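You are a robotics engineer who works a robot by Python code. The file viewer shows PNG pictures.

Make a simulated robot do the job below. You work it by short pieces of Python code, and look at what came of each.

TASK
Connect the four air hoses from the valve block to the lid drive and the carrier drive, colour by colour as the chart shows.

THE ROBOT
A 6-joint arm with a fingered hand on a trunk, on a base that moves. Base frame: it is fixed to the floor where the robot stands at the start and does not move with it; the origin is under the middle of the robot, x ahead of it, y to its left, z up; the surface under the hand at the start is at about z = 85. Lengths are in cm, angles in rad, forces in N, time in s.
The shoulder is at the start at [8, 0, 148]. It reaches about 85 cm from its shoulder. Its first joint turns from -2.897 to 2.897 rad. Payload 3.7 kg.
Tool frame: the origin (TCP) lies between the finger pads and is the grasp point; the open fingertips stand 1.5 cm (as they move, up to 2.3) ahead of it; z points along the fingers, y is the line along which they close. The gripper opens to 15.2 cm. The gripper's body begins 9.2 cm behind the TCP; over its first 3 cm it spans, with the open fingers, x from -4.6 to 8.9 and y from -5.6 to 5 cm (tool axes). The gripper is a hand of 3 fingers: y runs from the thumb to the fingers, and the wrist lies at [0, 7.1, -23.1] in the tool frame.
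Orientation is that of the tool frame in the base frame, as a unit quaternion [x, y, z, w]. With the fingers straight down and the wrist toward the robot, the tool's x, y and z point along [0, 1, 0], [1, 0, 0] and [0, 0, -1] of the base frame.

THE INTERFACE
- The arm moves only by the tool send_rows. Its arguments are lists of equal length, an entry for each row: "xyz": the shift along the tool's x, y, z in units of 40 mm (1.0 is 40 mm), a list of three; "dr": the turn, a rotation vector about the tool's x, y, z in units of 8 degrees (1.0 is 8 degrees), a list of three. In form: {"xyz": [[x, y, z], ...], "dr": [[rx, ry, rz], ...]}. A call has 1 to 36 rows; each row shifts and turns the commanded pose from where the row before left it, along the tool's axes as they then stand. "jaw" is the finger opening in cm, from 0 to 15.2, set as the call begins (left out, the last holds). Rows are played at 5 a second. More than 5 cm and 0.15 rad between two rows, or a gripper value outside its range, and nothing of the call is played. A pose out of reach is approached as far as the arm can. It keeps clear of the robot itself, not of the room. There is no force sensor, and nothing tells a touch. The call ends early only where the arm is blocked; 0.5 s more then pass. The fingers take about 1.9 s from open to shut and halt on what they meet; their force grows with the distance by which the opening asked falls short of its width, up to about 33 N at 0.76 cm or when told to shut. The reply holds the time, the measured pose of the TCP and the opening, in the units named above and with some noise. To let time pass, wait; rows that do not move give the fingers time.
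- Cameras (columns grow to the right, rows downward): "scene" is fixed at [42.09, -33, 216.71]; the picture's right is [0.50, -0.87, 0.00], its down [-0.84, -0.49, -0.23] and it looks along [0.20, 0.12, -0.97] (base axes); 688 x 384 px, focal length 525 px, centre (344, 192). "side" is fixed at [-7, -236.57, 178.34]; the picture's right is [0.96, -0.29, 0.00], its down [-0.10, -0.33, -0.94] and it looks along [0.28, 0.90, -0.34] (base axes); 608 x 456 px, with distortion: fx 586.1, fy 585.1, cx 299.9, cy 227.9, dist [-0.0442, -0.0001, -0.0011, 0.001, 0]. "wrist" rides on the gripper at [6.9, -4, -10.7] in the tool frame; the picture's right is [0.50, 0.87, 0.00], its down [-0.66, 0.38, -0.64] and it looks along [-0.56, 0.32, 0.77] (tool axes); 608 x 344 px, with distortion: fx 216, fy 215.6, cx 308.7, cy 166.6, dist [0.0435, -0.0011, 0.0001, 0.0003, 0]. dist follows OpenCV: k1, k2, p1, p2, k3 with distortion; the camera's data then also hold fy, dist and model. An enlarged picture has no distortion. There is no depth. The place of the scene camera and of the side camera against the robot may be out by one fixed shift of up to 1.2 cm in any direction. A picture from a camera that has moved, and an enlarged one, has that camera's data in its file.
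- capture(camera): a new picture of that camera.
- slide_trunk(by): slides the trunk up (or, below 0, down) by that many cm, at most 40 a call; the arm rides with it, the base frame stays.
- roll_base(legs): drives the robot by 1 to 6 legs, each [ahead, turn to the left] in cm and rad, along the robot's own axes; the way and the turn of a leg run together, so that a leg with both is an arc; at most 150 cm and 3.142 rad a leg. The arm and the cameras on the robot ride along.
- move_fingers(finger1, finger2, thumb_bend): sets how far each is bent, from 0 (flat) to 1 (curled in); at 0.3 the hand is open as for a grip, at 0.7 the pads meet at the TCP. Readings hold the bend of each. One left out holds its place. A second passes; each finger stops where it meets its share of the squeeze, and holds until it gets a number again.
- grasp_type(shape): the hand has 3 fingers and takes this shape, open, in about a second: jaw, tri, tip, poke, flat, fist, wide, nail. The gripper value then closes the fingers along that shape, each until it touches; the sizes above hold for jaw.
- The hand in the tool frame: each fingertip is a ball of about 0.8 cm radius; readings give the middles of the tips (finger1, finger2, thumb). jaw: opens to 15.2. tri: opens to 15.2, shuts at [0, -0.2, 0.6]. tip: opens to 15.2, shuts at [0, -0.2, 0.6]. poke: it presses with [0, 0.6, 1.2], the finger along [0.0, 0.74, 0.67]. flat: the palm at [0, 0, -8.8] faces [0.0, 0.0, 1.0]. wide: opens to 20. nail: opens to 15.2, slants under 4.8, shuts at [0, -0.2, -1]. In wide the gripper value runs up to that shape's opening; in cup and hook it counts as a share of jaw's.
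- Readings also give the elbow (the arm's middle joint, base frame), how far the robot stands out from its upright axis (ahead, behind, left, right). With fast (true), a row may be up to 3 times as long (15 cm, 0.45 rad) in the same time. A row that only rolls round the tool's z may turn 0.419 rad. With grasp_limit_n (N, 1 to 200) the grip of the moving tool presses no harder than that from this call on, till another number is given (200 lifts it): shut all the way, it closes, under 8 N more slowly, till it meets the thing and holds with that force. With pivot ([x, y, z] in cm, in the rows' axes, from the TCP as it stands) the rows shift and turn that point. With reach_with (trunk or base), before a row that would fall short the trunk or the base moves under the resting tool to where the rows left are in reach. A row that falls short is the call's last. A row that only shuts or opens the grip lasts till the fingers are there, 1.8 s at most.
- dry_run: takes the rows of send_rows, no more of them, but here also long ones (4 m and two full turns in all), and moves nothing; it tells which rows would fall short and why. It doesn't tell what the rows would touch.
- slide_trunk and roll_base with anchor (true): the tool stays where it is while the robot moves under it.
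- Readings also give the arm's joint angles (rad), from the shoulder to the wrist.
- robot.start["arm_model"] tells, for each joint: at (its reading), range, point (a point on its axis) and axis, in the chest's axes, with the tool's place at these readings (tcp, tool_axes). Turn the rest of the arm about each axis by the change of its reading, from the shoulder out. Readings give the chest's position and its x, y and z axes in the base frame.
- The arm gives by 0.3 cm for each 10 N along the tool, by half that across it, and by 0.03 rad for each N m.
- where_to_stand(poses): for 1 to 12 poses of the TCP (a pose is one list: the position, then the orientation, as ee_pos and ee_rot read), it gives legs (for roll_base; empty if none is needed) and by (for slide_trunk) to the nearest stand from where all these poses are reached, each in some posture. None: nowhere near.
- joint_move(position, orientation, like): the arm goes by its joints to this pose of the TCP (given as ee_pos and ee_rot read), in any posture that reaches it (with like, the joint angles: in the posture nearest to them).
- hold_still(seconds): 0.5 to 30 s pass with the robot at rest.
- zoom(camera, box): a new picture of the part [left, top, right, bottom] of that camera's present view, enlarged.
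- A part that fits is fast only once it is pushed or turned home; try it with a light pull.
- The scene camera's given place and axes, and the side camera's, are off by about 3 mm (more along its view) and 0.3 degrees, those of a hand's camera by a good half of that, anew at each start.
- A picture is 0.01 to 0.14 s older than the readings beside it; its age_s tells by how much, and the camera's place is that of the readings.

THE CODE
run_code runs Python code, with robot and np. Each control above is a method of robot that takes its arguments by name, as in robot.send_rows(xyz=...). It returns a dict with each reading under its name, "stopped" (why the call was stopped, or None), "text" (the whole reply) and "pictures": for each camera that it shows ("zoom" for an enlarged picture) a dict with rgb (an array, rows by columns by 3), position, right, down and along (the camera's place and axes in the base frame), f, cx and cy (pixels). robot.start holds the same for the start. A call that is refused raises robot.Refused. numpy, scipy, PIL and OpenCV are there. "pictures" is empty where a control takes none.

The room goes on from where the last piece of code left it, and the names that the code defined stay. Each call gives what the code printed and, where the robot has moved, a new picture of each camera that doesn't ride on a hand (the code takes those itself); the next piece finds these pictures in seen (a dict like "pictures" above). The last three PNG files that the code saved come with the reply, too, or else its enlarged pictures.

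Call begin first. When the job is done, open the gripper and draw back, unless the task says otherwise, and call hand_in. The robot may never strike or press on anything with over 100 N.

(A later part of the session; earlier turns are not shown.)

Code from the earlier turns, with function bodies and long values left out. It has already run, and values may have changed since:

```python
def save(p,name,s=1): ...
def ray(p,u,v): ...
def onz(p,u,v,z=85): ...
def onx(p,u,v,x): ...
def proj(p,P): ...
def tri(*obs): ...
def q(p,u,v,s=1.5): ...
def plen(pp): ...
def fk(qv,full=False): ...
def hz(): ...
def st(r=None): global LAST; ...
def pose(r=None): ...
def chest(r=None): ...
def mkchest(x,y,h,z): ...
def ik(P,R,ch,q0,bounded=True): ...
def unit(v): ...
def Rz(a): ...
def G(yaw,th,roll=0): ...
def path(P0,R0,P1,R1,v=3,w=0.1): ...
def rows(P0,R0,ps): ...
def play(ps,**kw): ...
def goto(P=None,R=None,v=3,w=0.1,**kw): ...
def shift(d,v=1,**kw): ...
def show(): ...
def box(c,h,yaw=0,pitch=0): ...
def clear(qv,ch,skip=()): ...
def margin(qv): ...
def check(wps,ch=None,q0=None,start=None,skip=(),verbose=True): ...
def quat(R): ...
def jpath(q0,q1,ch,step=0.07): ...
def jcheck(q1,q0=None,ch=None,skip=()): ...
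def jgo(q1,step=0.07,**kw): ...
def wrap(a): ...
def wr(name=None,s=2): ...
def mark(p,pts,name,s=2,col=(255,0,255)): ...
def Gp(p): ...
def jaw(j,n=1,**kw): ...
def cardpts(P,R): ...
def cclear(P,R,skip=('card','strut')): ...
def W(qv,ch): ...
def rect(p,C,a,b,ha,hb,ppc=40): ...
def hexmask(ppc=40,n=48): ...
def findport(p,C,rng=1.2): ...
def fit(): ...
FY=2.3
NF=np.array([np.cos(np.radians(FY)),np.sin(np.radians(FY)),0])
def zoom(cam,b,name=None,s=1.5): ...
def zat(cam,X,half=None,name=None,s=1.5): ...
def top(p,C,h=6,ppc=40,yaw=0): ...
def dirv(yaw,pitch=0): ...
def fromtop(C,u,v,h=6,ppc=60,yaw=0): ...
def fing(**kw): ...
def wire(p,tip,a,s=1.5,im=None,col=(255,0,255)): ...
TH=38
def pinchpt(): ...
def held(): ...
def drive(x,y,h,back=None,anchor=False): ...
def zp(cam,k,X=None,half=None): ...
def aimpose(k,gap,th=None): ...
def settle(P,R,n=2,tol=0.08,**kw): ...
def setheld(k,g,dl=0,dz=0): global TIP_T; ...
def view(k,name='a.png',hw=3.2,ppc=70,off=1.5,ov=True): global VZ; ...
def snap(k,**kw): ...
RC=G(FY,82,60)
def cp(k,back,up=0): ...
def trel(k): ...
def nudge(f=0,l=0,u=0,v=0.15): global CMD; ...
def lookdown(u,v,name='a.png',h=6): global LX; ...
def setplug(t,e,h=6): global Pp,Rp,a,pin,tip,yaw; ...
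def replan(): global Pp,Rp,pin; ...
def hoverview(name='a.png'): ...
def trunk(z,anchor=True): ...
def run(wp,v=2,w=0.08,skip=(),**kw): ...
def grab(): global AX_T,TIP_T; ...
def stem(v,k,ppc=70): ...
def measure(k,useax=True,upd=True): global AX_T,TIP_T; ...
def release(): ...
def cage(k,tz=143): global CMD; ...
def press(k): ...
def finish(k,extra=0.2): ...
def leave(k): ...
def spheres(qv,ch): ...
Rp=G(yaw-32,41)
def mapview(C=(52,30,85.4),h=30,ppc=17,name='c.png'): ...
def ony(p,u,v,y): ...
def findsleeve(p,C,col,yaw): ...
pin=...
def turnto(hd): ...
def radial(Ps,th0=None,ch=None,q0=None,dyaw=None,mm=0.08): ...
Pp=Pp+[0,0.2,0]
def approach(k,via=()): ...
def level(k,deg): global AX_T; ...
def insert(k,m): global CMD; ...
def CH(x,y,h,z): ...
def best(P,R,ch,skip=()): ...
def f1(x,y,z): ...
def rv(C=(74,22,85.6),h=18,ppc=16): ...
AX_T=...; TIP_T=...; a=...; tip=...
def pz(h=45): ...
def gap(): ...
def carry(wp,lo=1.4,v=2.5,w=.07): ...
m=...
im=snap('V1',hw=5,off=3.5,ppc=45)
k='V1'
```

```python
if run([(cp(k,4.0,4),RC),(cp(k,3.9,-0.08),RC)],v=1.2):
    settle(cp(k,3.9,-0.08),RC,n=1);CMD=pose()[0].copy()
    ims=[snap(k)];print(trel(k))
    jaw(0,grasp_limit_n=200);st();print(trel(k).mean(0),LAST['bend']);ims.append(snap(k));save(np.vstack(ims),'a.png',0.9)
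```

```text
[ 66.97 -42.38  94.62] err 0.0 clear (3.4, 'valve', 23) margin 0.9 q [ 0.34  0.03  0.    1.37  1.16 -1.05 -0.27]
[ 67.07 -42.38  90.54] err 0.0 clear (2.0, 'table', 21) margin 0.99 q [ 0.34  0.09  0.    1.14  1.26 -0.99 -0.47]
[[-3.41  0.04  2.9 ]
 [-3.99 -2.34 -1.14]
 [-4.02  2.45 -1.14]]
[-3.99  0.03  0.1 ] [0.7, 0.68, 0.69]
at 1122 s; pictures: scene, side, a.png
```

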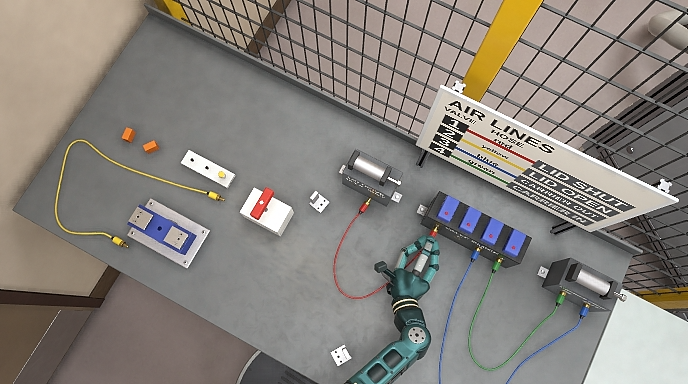

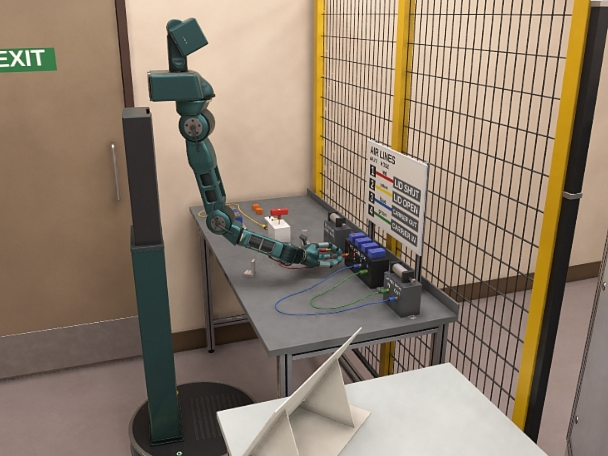

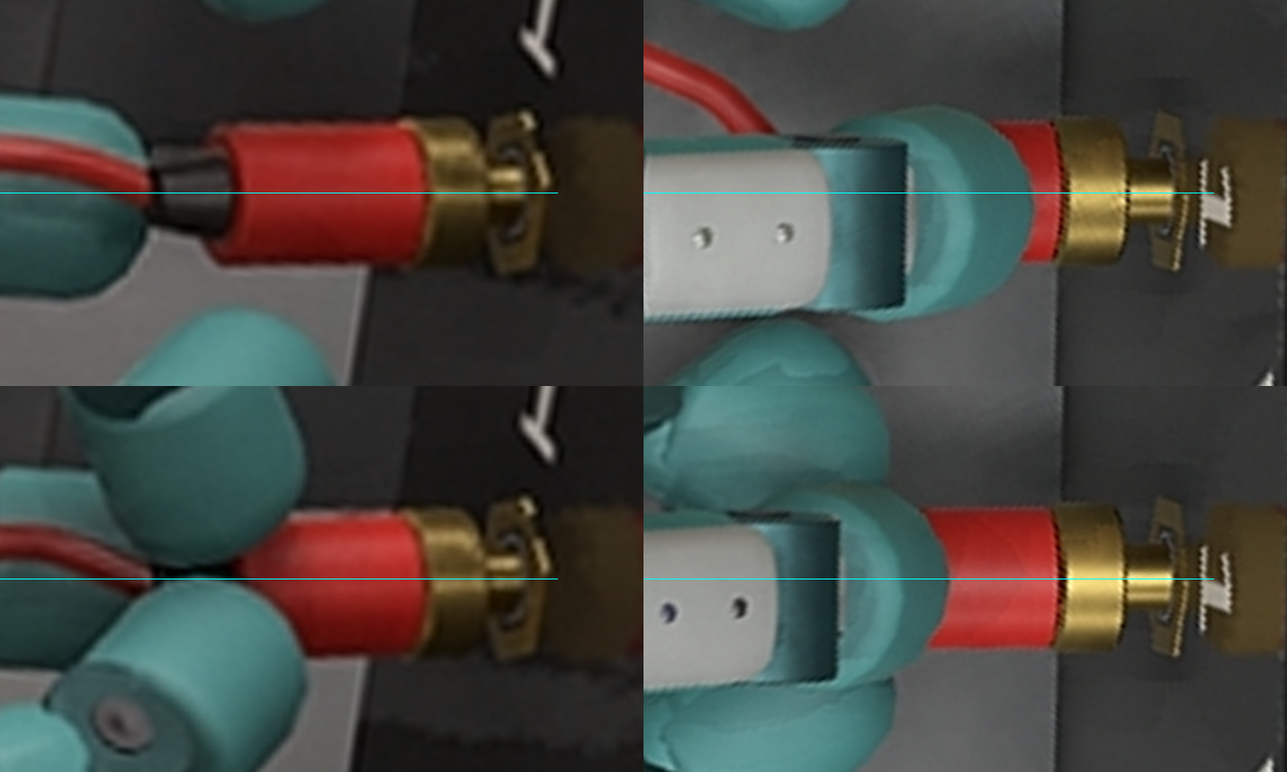

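```python
nudge(0.7,0,-0.05);print(trel(k).mean(0));ims=[snap(k)]
nudge(0.5);print(trel(k).mean(0));ims.append(snap(k));save(np.vstack(ims),'a.png',0.9)
```

```text
give [0.67 0.07 0.11] force~ [23.  5. 10.]
[-3.89 -0.08 -0.01]
give [1.15 0.1  0.18] force~ [40.  7. 17.]
[-3.88 -0.11 -0.08]
at 1125 s; pictures: scene, side, a.png
```

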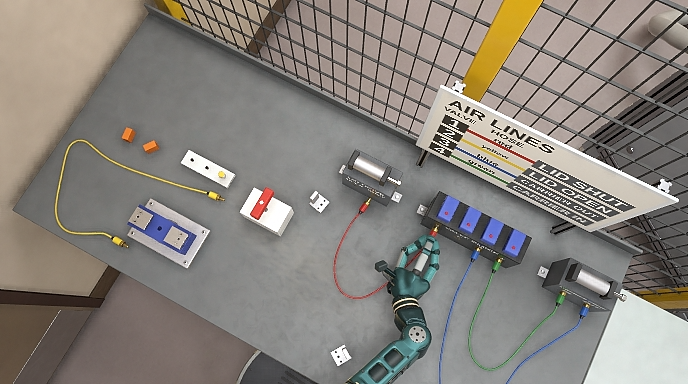

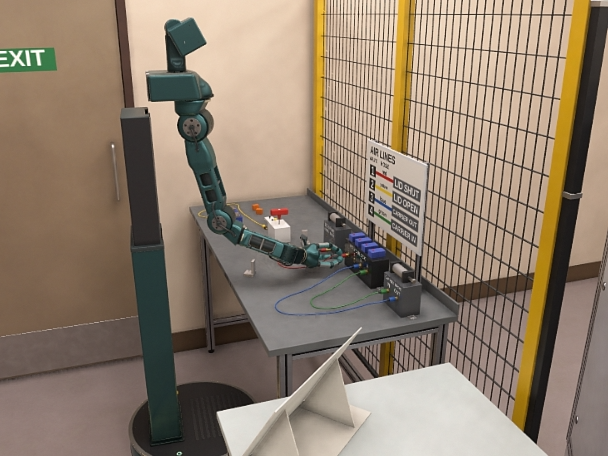

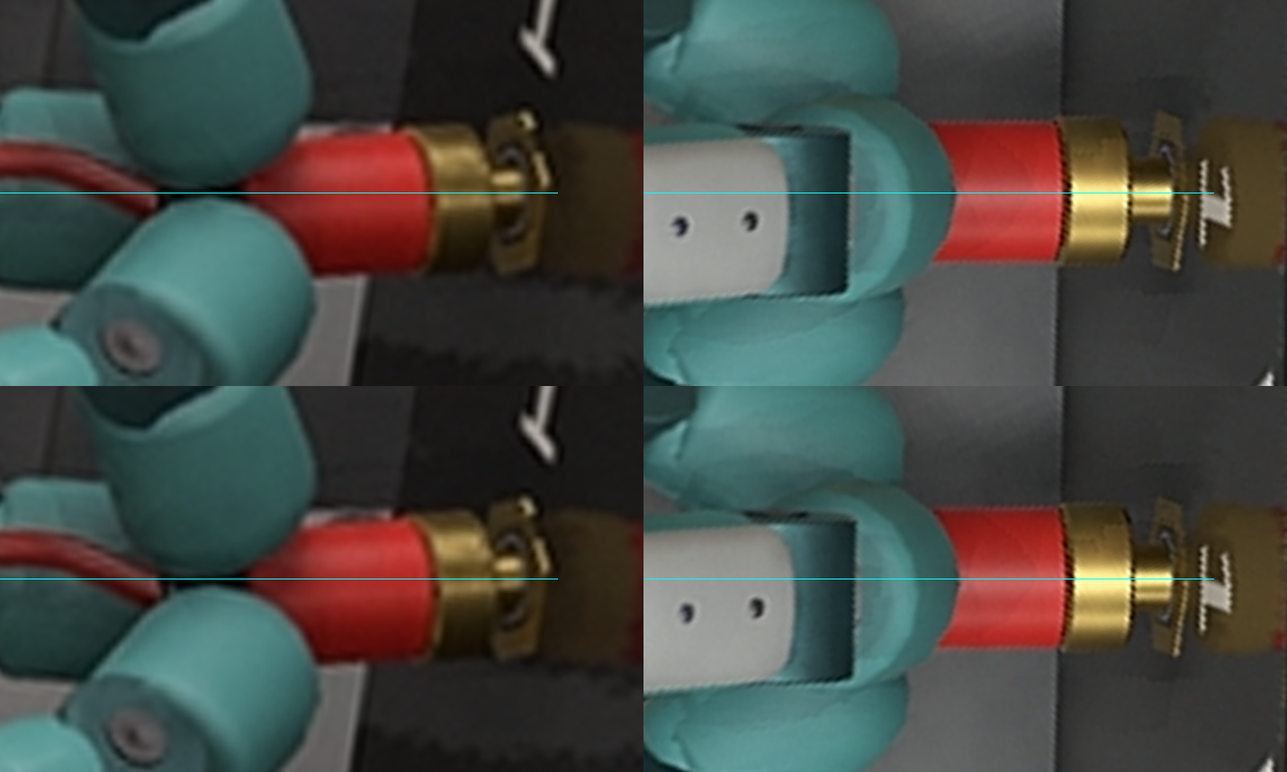

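```python
nudge(-0.8,0,0.0,v=.2);print(trel(k).mean(0))
nudge(0,0.03,0.2);print(trel(k).mean(0));ims=[snap(k)]
nudge(0.6,0,0.06);print(trel(k).mean(0));ims.append(snap(k));save(np.vstack(ims),'a.png',0.9)
```

```text
give [0.41 0.13 0.15] force~ [14.  9. 12.]
[-3.87 -0.13 -0.03]
give [0.33 0.06 0.18] force~ [12.  4. 13.]
[-3.8  -0.02  0.12]
give [0.59 0.04 0.2 ] force~ [21.  2. 16.]
[-3.46  0.01  0.16]
at 1130 s; pictures: scene, side, a.png
```

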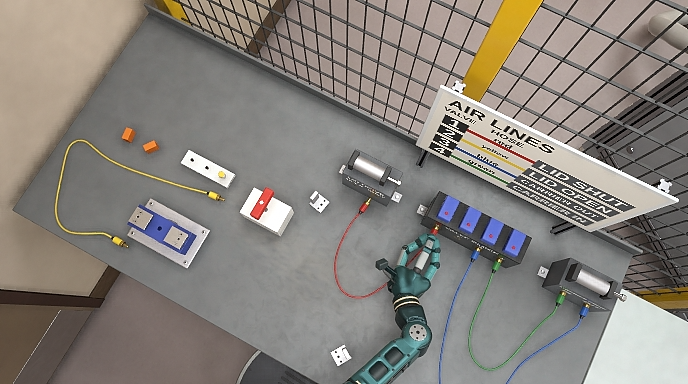

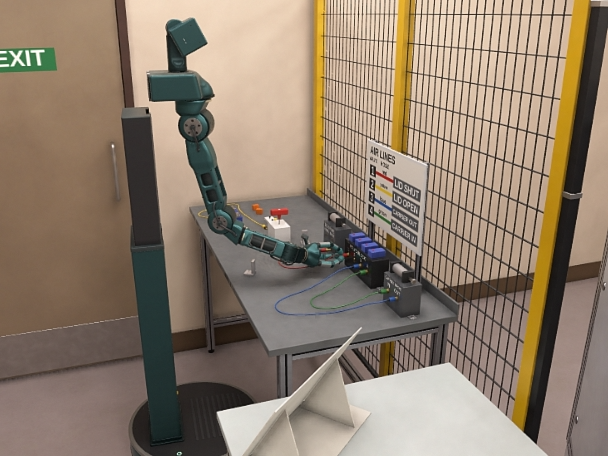

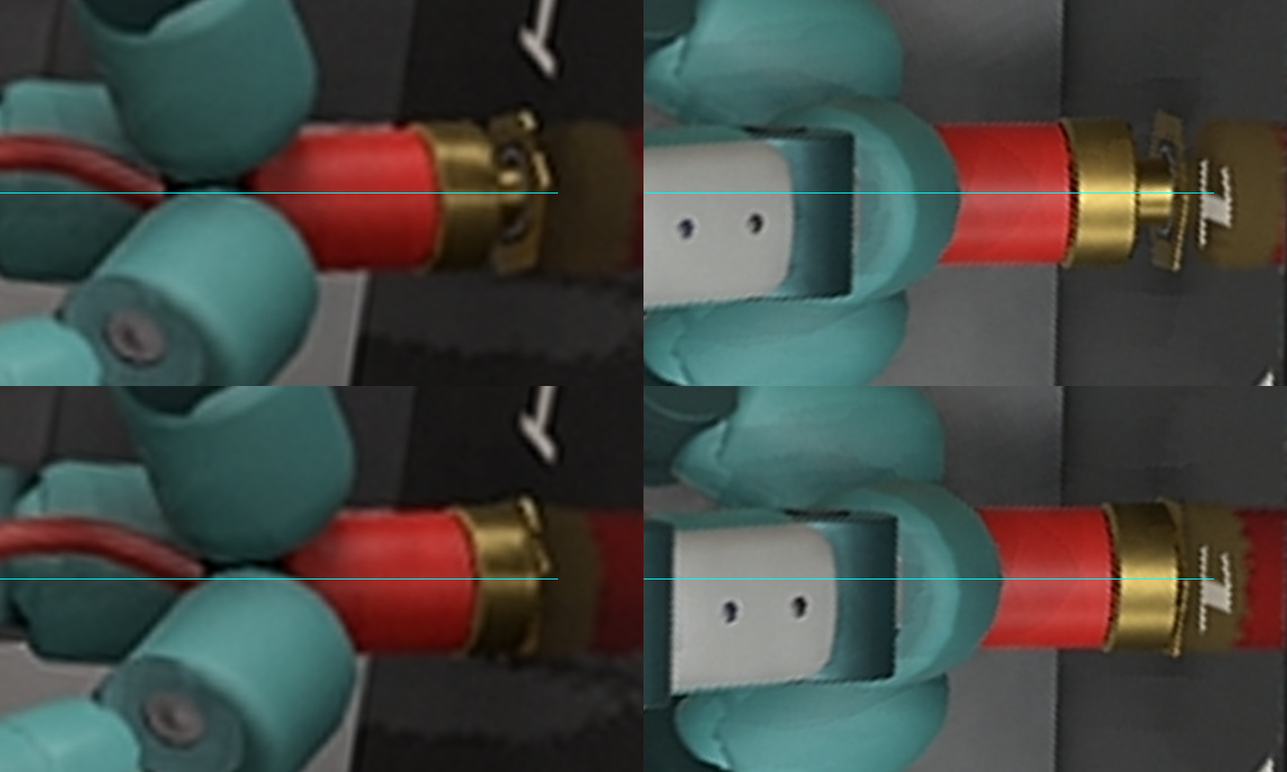

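```python
finish('V1',0.15);leave('V1')
run([((58,-42,103),G(0,46))],v=2.5)
fing(thumb_bend=1.0);fing(finger1=0.6,finger2=0.6)
lookdown(364,208);show()
```

```text
give [0.73 0.04 0.2 ] force~ [26.  2. 17.]
give [-0.34  0.03  0.17] force~ [-11.   2.  10.]
trunk None 147.65
[ 58. -42. 103.] err 0.0 clear (9.0, 'valve', 23) margin 0.0 q [ 0.08  0.05  0.    2.06  0.01 -2.   -0.11]
bend [0.6, 0.6, 1.0] [[2.42, 1.42, 0.55], [-2.43, 1.47, 0.62], [0.03, 2.92, -4.05]]
bend [0.6, 0.6, 1.0] [[2.42, 1.42, 0.55], [-2.43, 1.47, 0.62], [-0.02, 2.94, -4.06]]
[ 67.76 -24.31  85.75]
t 1145.0 tcp [57.91, -41.94, 103.05] q [0.082, 0.051, 0.0, 2.063, 0.014, -2.012, -0.106] base [9.2, -38.09, -0.038] chest z 147.64 tips [[2.42, 1.42, 0.55], [-2.43, 1.47, 0.62], [-0.02, 2.94, -4.06]]
at 1145 s; pictures: scene, side, c.png, a.png
```

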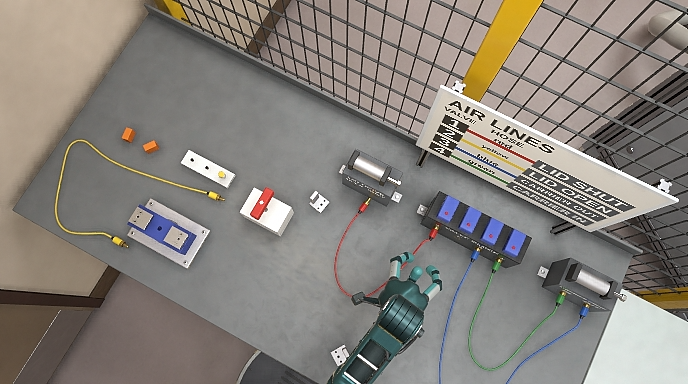

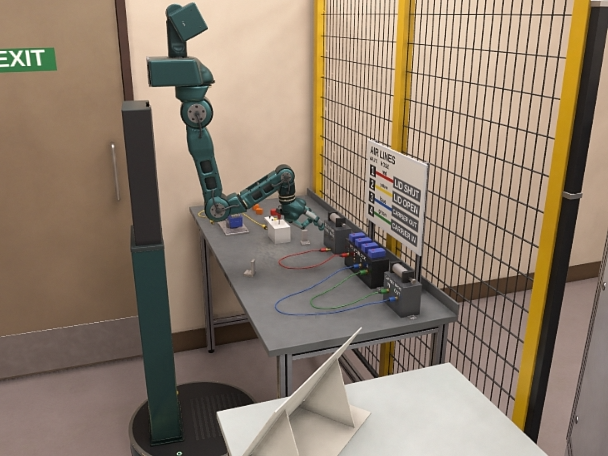

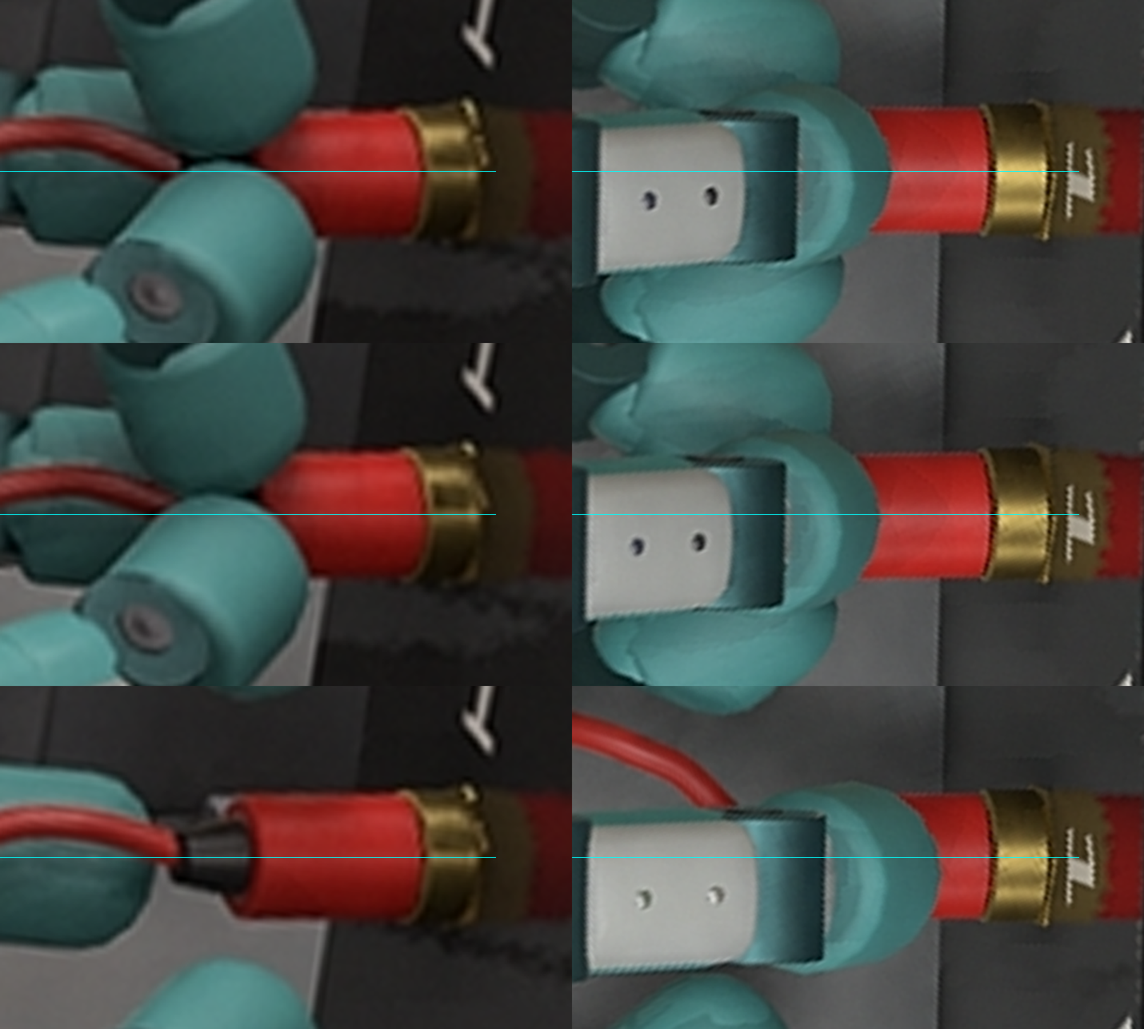

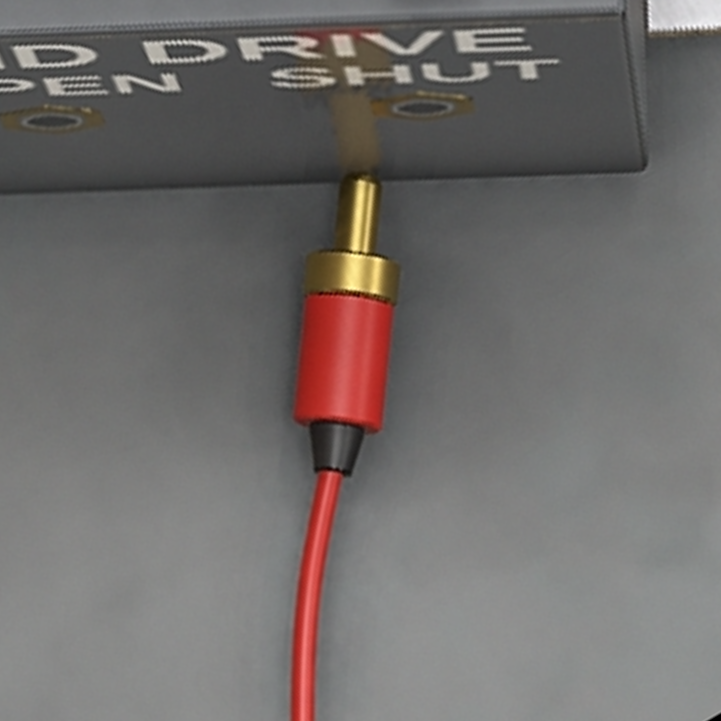

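```python
setplug((361,172),(331,473));tip=tip-0.15*a;replan()
trunk(144)
if run([(Pp+[-3,0,9],Rp),(Pp+[0,0,2.3],Rp)],skip=('table',)): hoverview()
check([(Pp,Rp)],skip=('table',));show()
```

```text
tip [ 70.9  -24.33  85.75] yaw -5.7 len 5.04
trunk None 147.64
[ 63.51 -23.89  94.76] err 0.0 clear (5.6, 'lid', 23) margin 0.02 q [-0.43  0.33  0.    1.4   0.02 -1.76  0.49]
[ 66.51 -23.89  88.06] err 0.0 clear (2.6, 'lid', 23) margin 0.35 q [-0.4   0.47  0.    0.92  0.02 -1.42  0.46]
off by [ 0.23 -0.27 -0.16] 0.4
[ 66.51 -23.89  85.76] err 0.0 clear (1.9, 'br2', 26) margin 0.71 q [-0.4   0.51  0.    0.75  0.02 -1.29  0.46]
t 1150.2 tcp [66.69, -24.17, 87.94] q [-0.391, 0.469, 0.0, 0.918, 0.019, -1.421, 0.457] base [9.2, -38.09, -0.038] chest z 147.63 tips [[2.42, 1.42, 0.55], [-2.43, 1.47, 0.62], [-0.01, 2.94, -3.89]]
at 1150 s; pictures: scene, side, a.png
```

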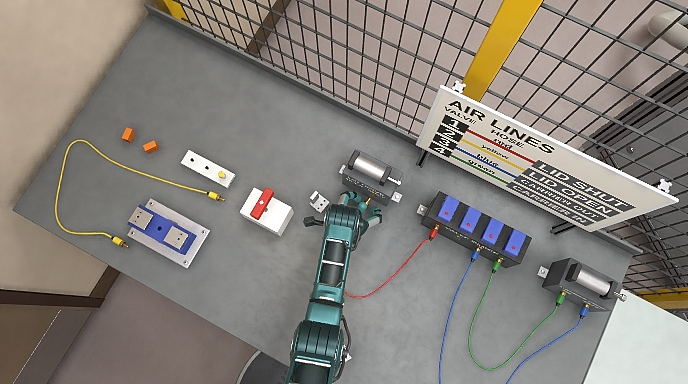

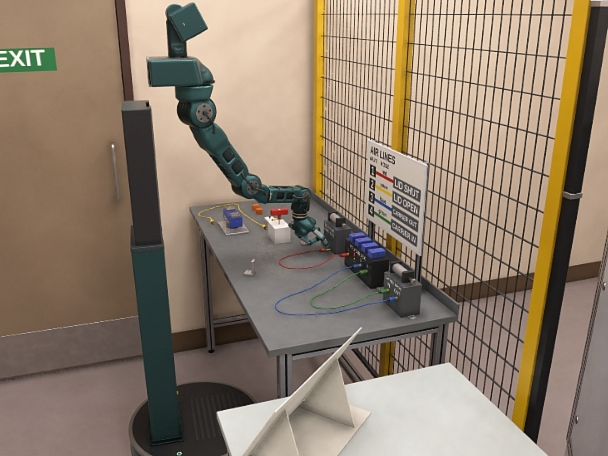

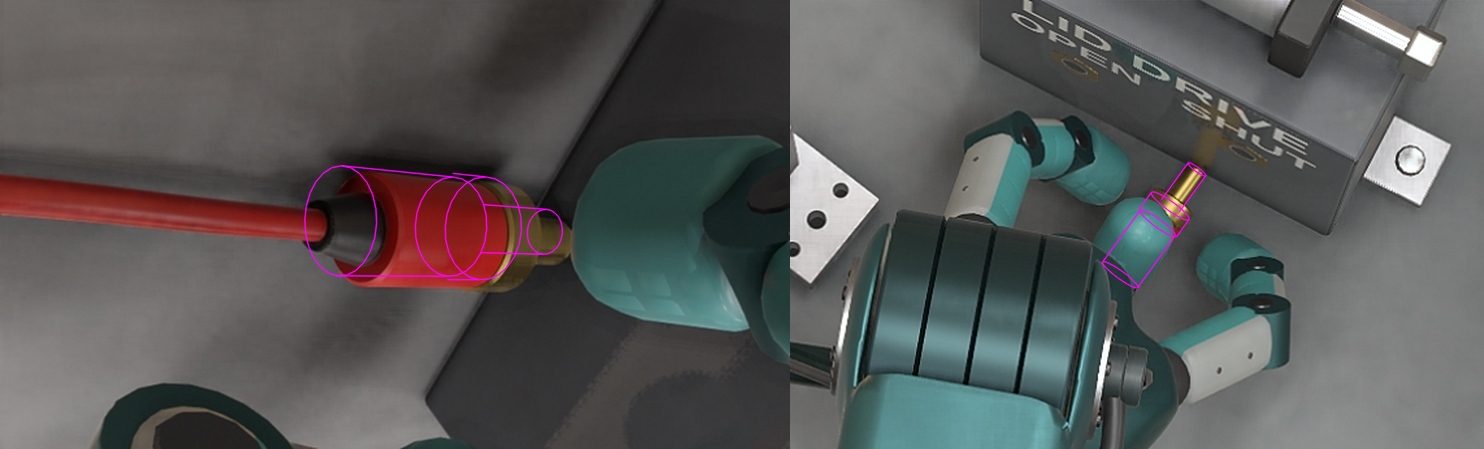

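```python
def grab2(d=(0,0,2.5)):
    global TIP_T,AX_T
    goto(Pp+[0,0,0.1],Rp,v=0.7);st()
    fing(finger1=0.7,finger2=0.7);print('pinch',pinchpt(),'want',pin)
    P0,R0=pose();TIP_T=R0.T@(tip-P0);AX_T=R0.T@a;TIP_T[0]=(LAST['fingertips'][0][0]+LAST['fingertips'][1][0])/2
    play(path(P0,R0,P0+np.array(d),R0,0.5));st();print(LAST['fingertips'][:2])
grab2((-2,0,2))
if gap()>2.4:
    m=approach('LS',via=[(np.array([63,-25.5,91.]),G(FY,TH))]);print(m)
```

```text
bend [0.63, 0.66, 1.0] [[1.51, 0.87, 1.06], [-1.1, 0.63, 0.97], [0.0, 2.84, -3.85]]
pinch [ 67.56 -23.78  86.09] want [ 67.46 -23.99  85.75]
[[1.66, 0.89, 1.14], [-0.97, 0.55, 0.88]]
[ 63.  -25.5  91. ] err 0.0 clear (3.5, 'table', 23) margin 0.36 q [-0.36  0.29  0.    1.32  0.01 -1.65  0.29]
[ 64.4  -26.18  91.19] err 0.0 clear (5.2, 'lid', 23) margin 0.38 q [-0.34  0.32  0.    1.29  0.01 -1.62  0.26]
[[1.66, 0.89, 1.14], [-0.97, 0.55, 0.88]]
side len 1.0 slope 4.6; scene len 0.5 slope 10.5; tip [-2.22 -0.57  0.18] [0.02, 0.02] yaw,pitch [-10.15  -0.6 ]
side len 0.89 slope -0.2; scene len 1.0 slope 6.6; tip [-0.94 -0.23  0.09] [0.02, 0.02] yaw,pitch [-6.69  3.  ]
[-0.94 -0.23  0.09]
at 1160 s; pictures: scene, side, b.png, a.png
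```

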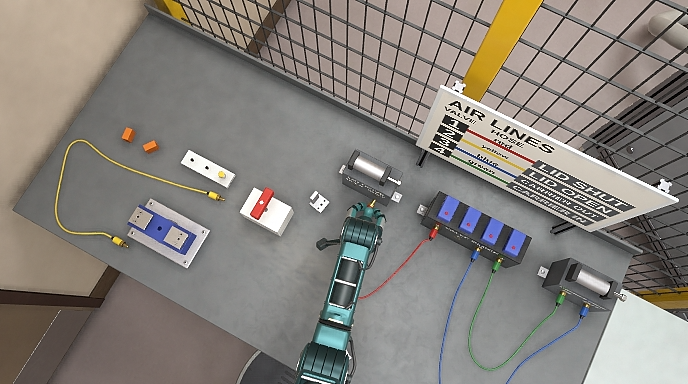

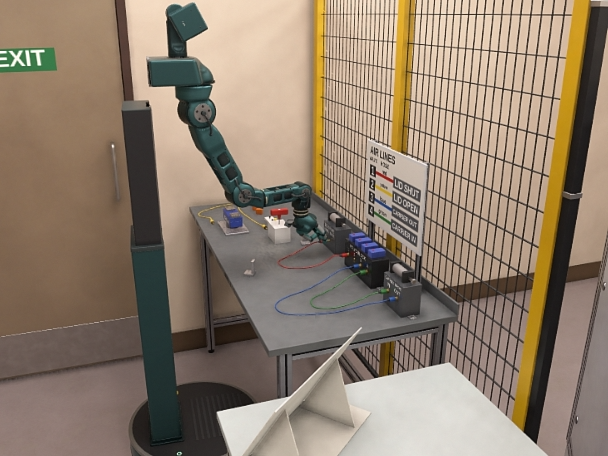

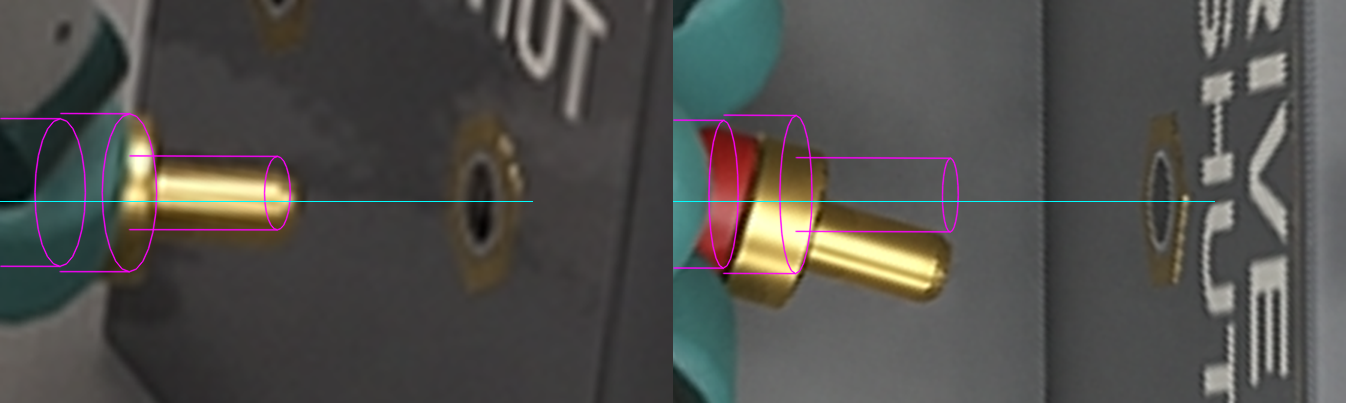

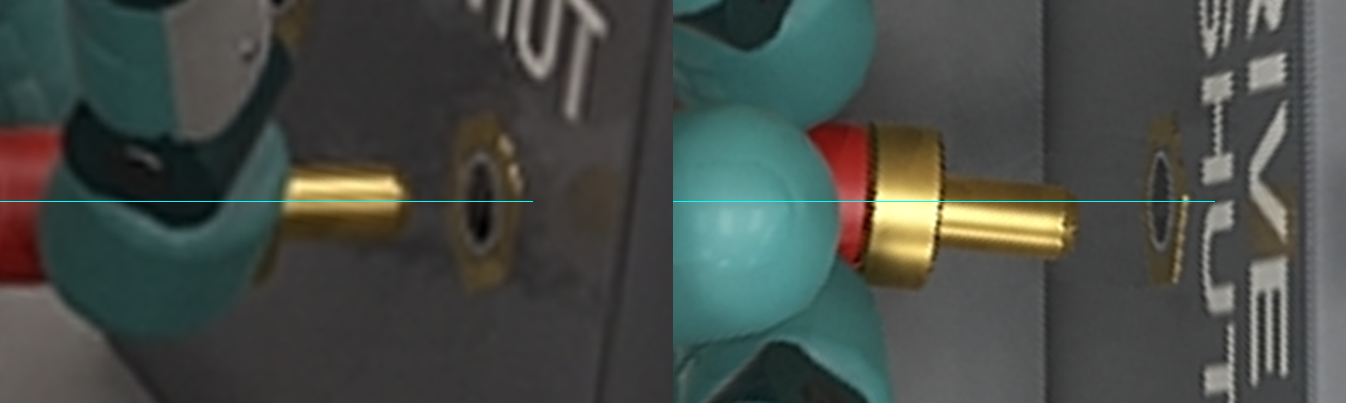

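```python
k='LS';P0,R0=pose();AX_T=R0.T@Rz(np.radians(-5.0))@NF
Pa,Ra=aimpose(k,1.0);goto(Pa,Ra,v=0.5,w=.03);st();view(k,'a.png',ov=False);m=measure(k,useax=False);print(LAST['fingertips'][:2])
```

```text
side len 0.63 slope -3.3; scene len 1.0 slope 0.8; tip [-1.05  0.06  0.03] [0.02, 0.02] yaw,pitch [-0.99  3.81]
[[1.66, 0.89, 1.14], [-0.97, 0.55, 0.88]]
at 1162 s; pictures: scene, side, a.png
```

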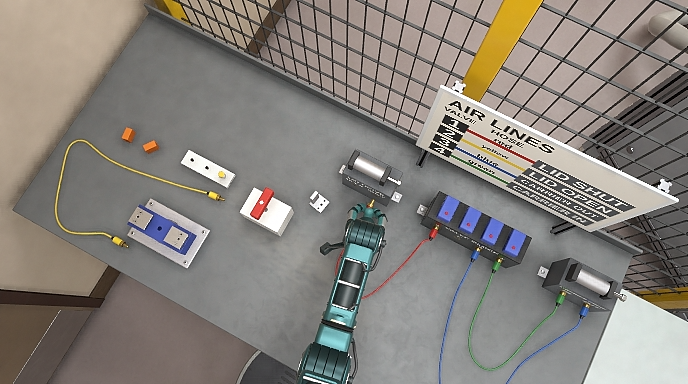

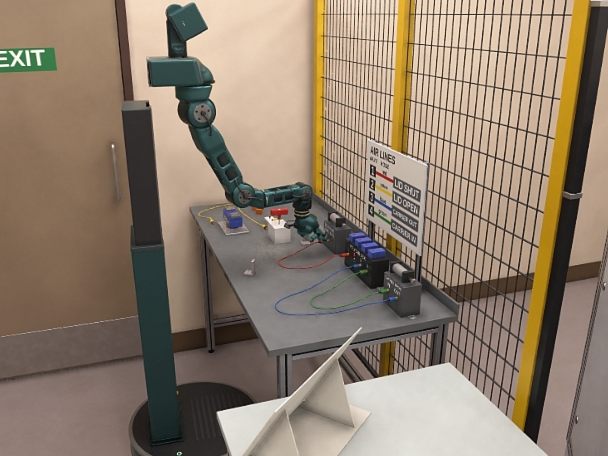

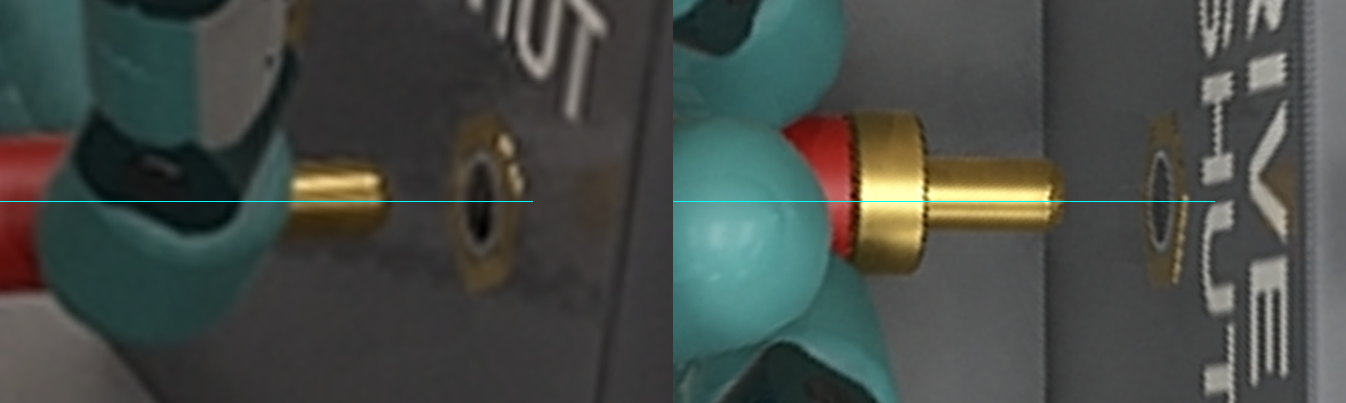

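```python
m=level(k,3)
if abs(m[1])<.15 and abs(m[2])<.15:
    insert(k,m*[1,.5,.7]);print(LAST['fingertips'][:2])
    nudge(0.65);save(snap(k,off=1.9),'b.png',0.9);print(LAST['fingertips'][:2])
```

```text
side len 0.56 slope -0.7; scene len 1.0 slope 0.8; tip [-1.03  0.08  0.03] [0.02, 0.02] yaw,pitch [-0.85  1.08]
give [-0.08  0.04 -0.  ] force~ [-5.  3. -1.]
give [ 0.22  0.03 -0.01] force~ [12.  1.  3.]
[[1.66, 0.89, 1.14], [-0.85, 0.53, 0.78]]
give [0.32 0.04 0.08] force~ [19.  2.  8.]
[[1.66, 0.89, 1.14], [-0.78, 0.54, 0.82]]
at 1169 s; pictures: scene, side, a.png, b.png
```

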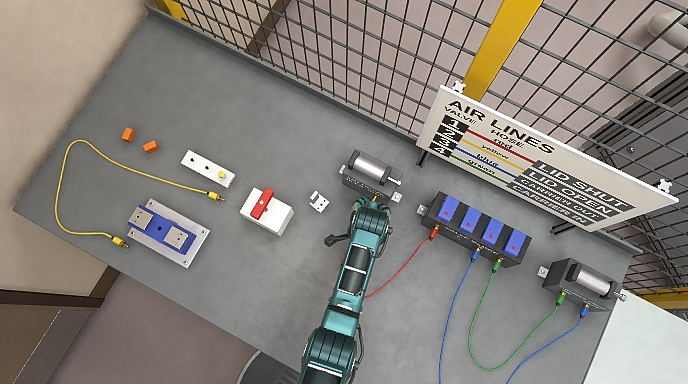

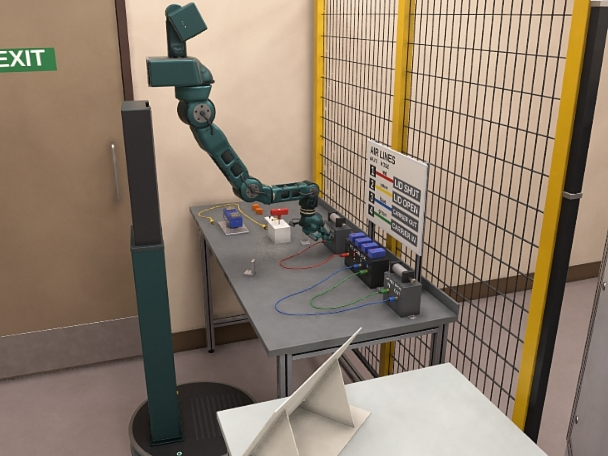

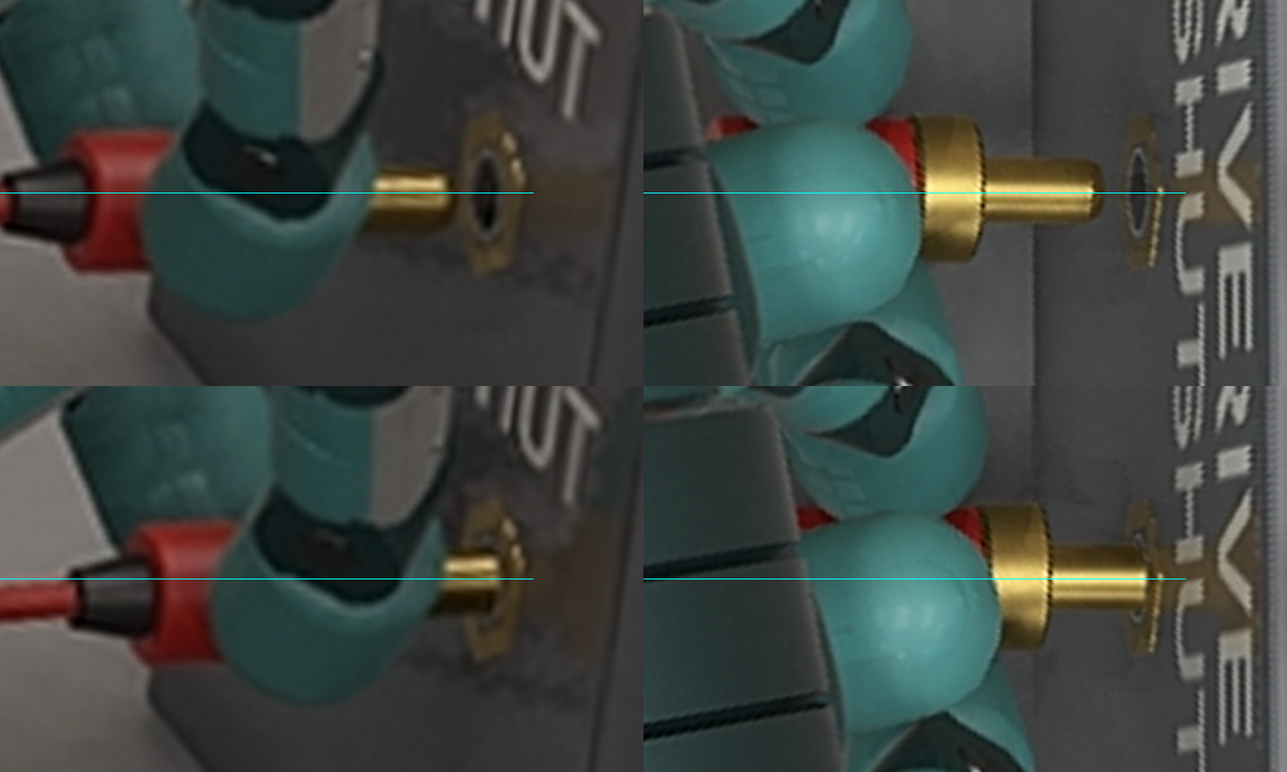

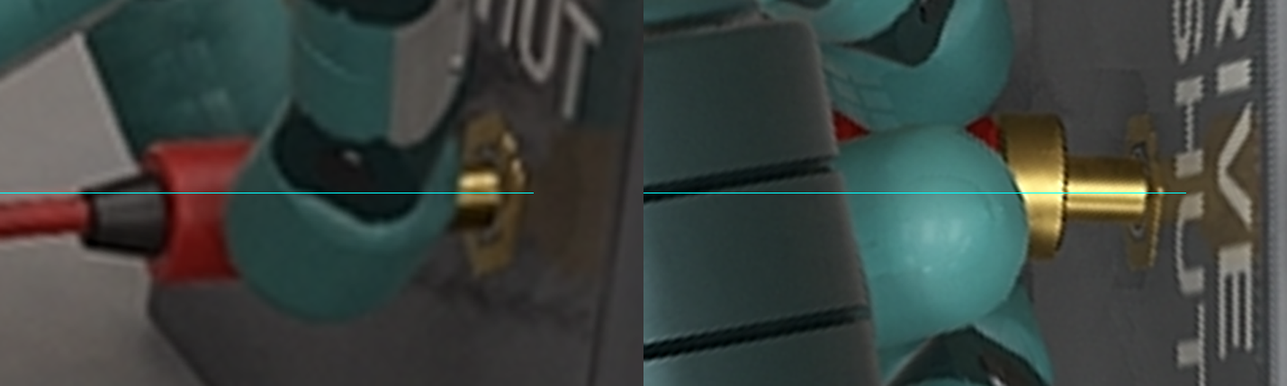

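```python
nudge(-0.2,0,0.0);nudge(0,0,0.2);ims=[snap(k,off=1.9)]
nudge(0.45,0,0.03);ims.append(snap(k,off=1.9));print(LAST['fingertips'][:2]);save(np.vstack(ims),'a.png',0.9)
```

```text
give [0.09 0.05 0.06] force~ [6. 3. 4.]
give [ 0.03  0.04 -0.1 ] force~ [-0.  2. -4.]
give [0.34 0.1  0.05] force~ [19.  6.  8.]
[[1.63, 1.08, 1.2], [-0.78, 0.37, 0.79]]
at 1173 s; pictures: scene, side, a.png
```

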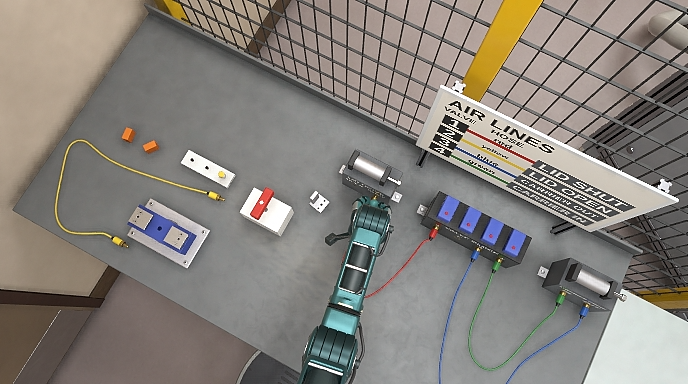

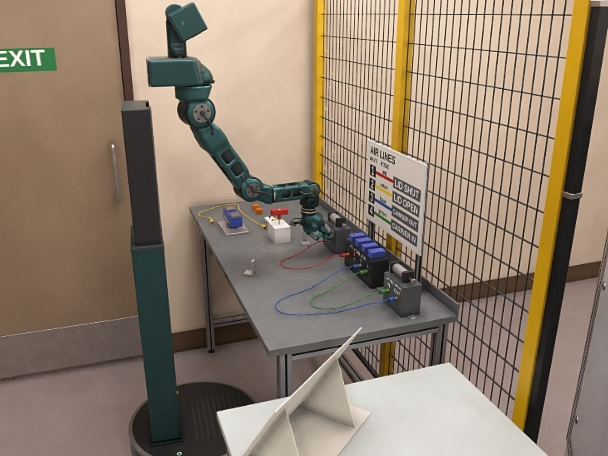

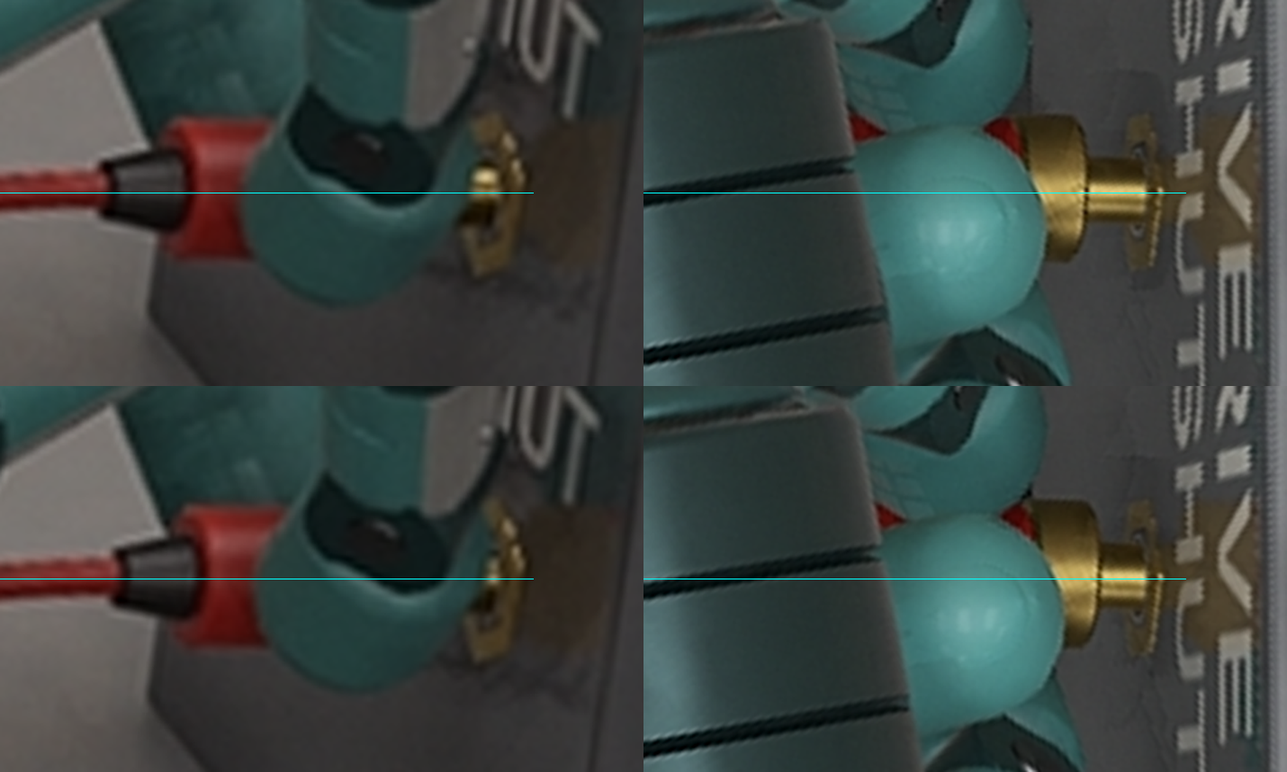

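```python
nudge(-0.3,v=.2);release();save(snap(k,hw=5,off=3.5,ppc=45),'b.png')
c,C=chest()
for z in (148,143,139):
    print(z);check([(cp(k,8,7),RC),(cp(k,4.1,4),RC),(cp(k,4.1,0),RC),(cp(k,3.0,0),RC)],ch=(np.r_[c[:2],z],C))
```

```text
give [ 0.03  0.13 -0.05] force~ [ 1.  8. -1.]
bend [0.6, 0.6, 1.0] [[2.34, 1.46, 0.58], [-2.27, 1.23, 0.62], [0.01, 2.93, -3.9]]
148
[ 62.23 -26.04  97.62] err 0.0 clear (4.8, 'lid', 24) margin 0.22 q [-0.27 -0.13  0.    1.47  1.06 -0.49  0.02]
[ 66.13 -25.89  94.62] err 0.0 clear (3.9, 'lid', 23) margin 1.1 q [-0.24  0.03  0.    1.18  1.32 -0.47 -0.27]
[ 66.13 -25.89  90.62] err 0.0 clear (2.1, 'table', 21) margin 0.84 q [-0.24  0.12  0.    0.87  1.75 -0.46 -0.75]
[ 67.23 -25.84  90.62] err 0.0 clear (2.1, 'table', 21) margin 0.78 q [-0.23  0.16  0.    0.82  1.77 -0.47 -0.78]
143
[ 62.23 -26.04  97.62] err 0.0 clear (4.8, 'lid', 24) margin 0.05 q [-0.27 -0.17  0.    1.7   0.81 -0.61  0.32]
[ 66.13 -25.89  94.62] err 0.0 clear (3.9, 'lid', 23) margin 0.98 q [-0.24 -0.04  0.    1.45  0.97 -0.56  0.13]
[ 66.13 -25.89  90.62] err 0.0 clear (2.1, 'table', 21) margin 1.14 q [-0.24  0.01  0.    1.24  1.23 -0.48 -0.18]
[ 67.23 -25.84  90.62] err 0.0 clear (2.1, 'table', 21) margin 1.16 q [-0.23  0.04  0.    1.2   1.25 -0.48 -0.19]
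139
[ 62.23 -26.04  97.62] err 1.47 clear (4.4, 'lid', 24) margin 0.0 q [-0.27 -0.18  0.    1.87  0.68 -0.72  0.49]
[ 66.13 -25.89  94.62] err 0.0 clear (3.9, 'lid', 23) margin 0.81 q [-0.24 -0.06  0.    1.64  0.79 -0.66  0.34]
[ 66.13 -25.89  90.62] err 0.0 clear (2.1, 'table', 21) margin 1.02 q [-0.24 -0.04  0.    1.45  0.97 -0.56  0.13]
[ 67.23 -25.84  90.62] err 0.0 clear (2.1, 'table', 21) margin 1.15 q [-0.23 -0.    0.    1.42  0.98 -0.56  0.11]
at 1177 s; pictures: scene, side, b.png
```

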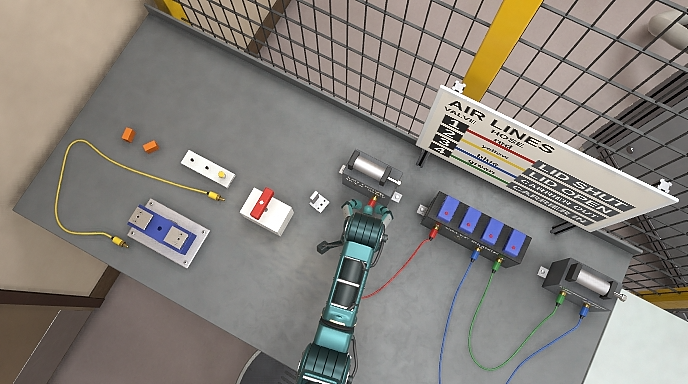

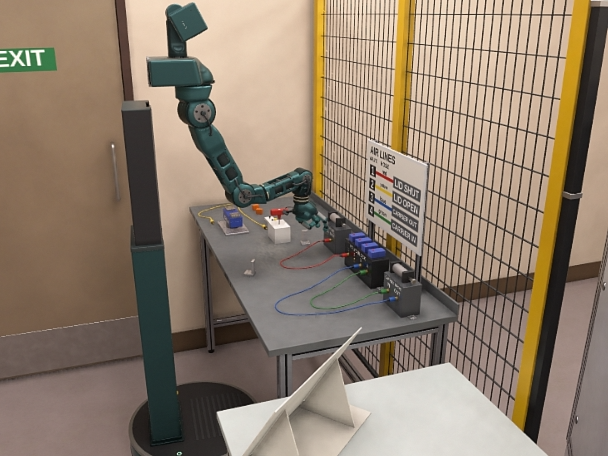

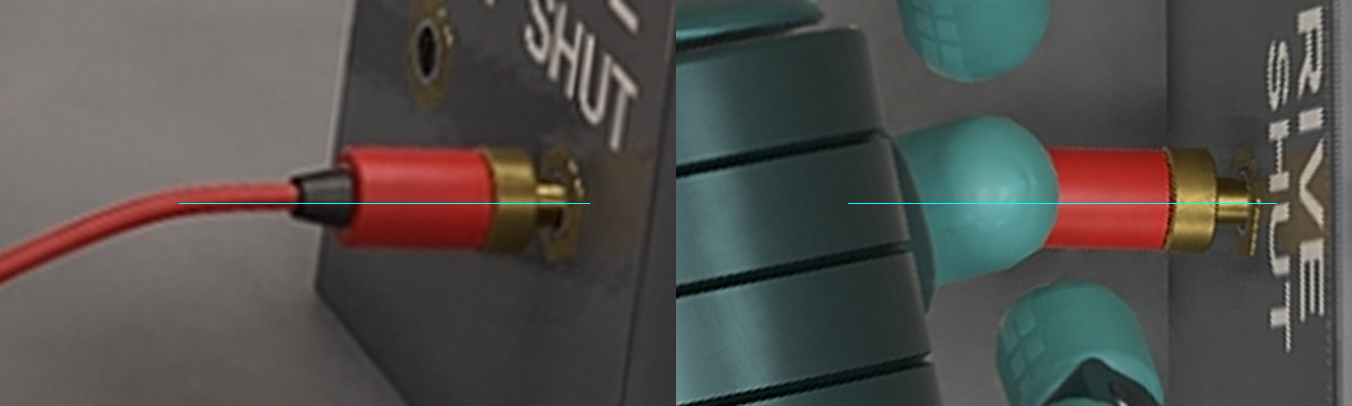

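```python
def cage2(k,tz=143,back=4.05,up=0.0):
    global CMD
    jaw(3.8)
    if not run([(cp(k,8,7),RC)]): return False
    trunk(tz)
    if not run([(cp(k,back+.1,4),RC),(cp(k,back,up),RC)],v=1.2): return False
    settle(cp(k,back,up),RC,n=1);CMD=pose()[0].copy()
    ims=[snap(k)];print(trel(k))
    jaw(0,grasp_limit_n=200);st();print(trel(k).mean(0),LAST['bend']);ims.append(snap(k))
    nudge(0.7,0,0.05);print(trel(k).mean(0));ims.append(snap(k))
    save(np.vstack(ims),'a.png',0.8);return True
cage2('LS')
```

```text
[ 62.23 -26.04  97.62] err 0.0 clear (4.7, 'lid', 24) margin 0.21 q [-0.27 -0.13  0.    1.49  1.04 -0.5   0.05]
trunk None 142.94
[ 66.08 -25.89  94.62] err 0.0 clear (3.9, 'lid', 23) margin 0.97 q [-0.24 -0.04  0.    1.46  0.96 -0.55  0.13]
[ 66.18 -25.89  90.62] err 0.0 clear (2.1, 'table', 21) margin 1.13 q [-0.24  0.01  0.    1.24  1.23 -0.48 -0.17]
off by [ 0.1  -0.11 -0.28] 0.2
[[-3.7   0.06  2.65]
 [-4.3  -2.32 -1.46]
 [-4.19  2.43 -1.36]]
[-4.05  0.11 -0.01] [0.69, 0.69, 0.7]
give [ 0.67  0.   -0.16] force~ [22.  0. -8.]
[-4.    0.1   0.14]
at 1192 s; pictures: scene, side, a.png
```

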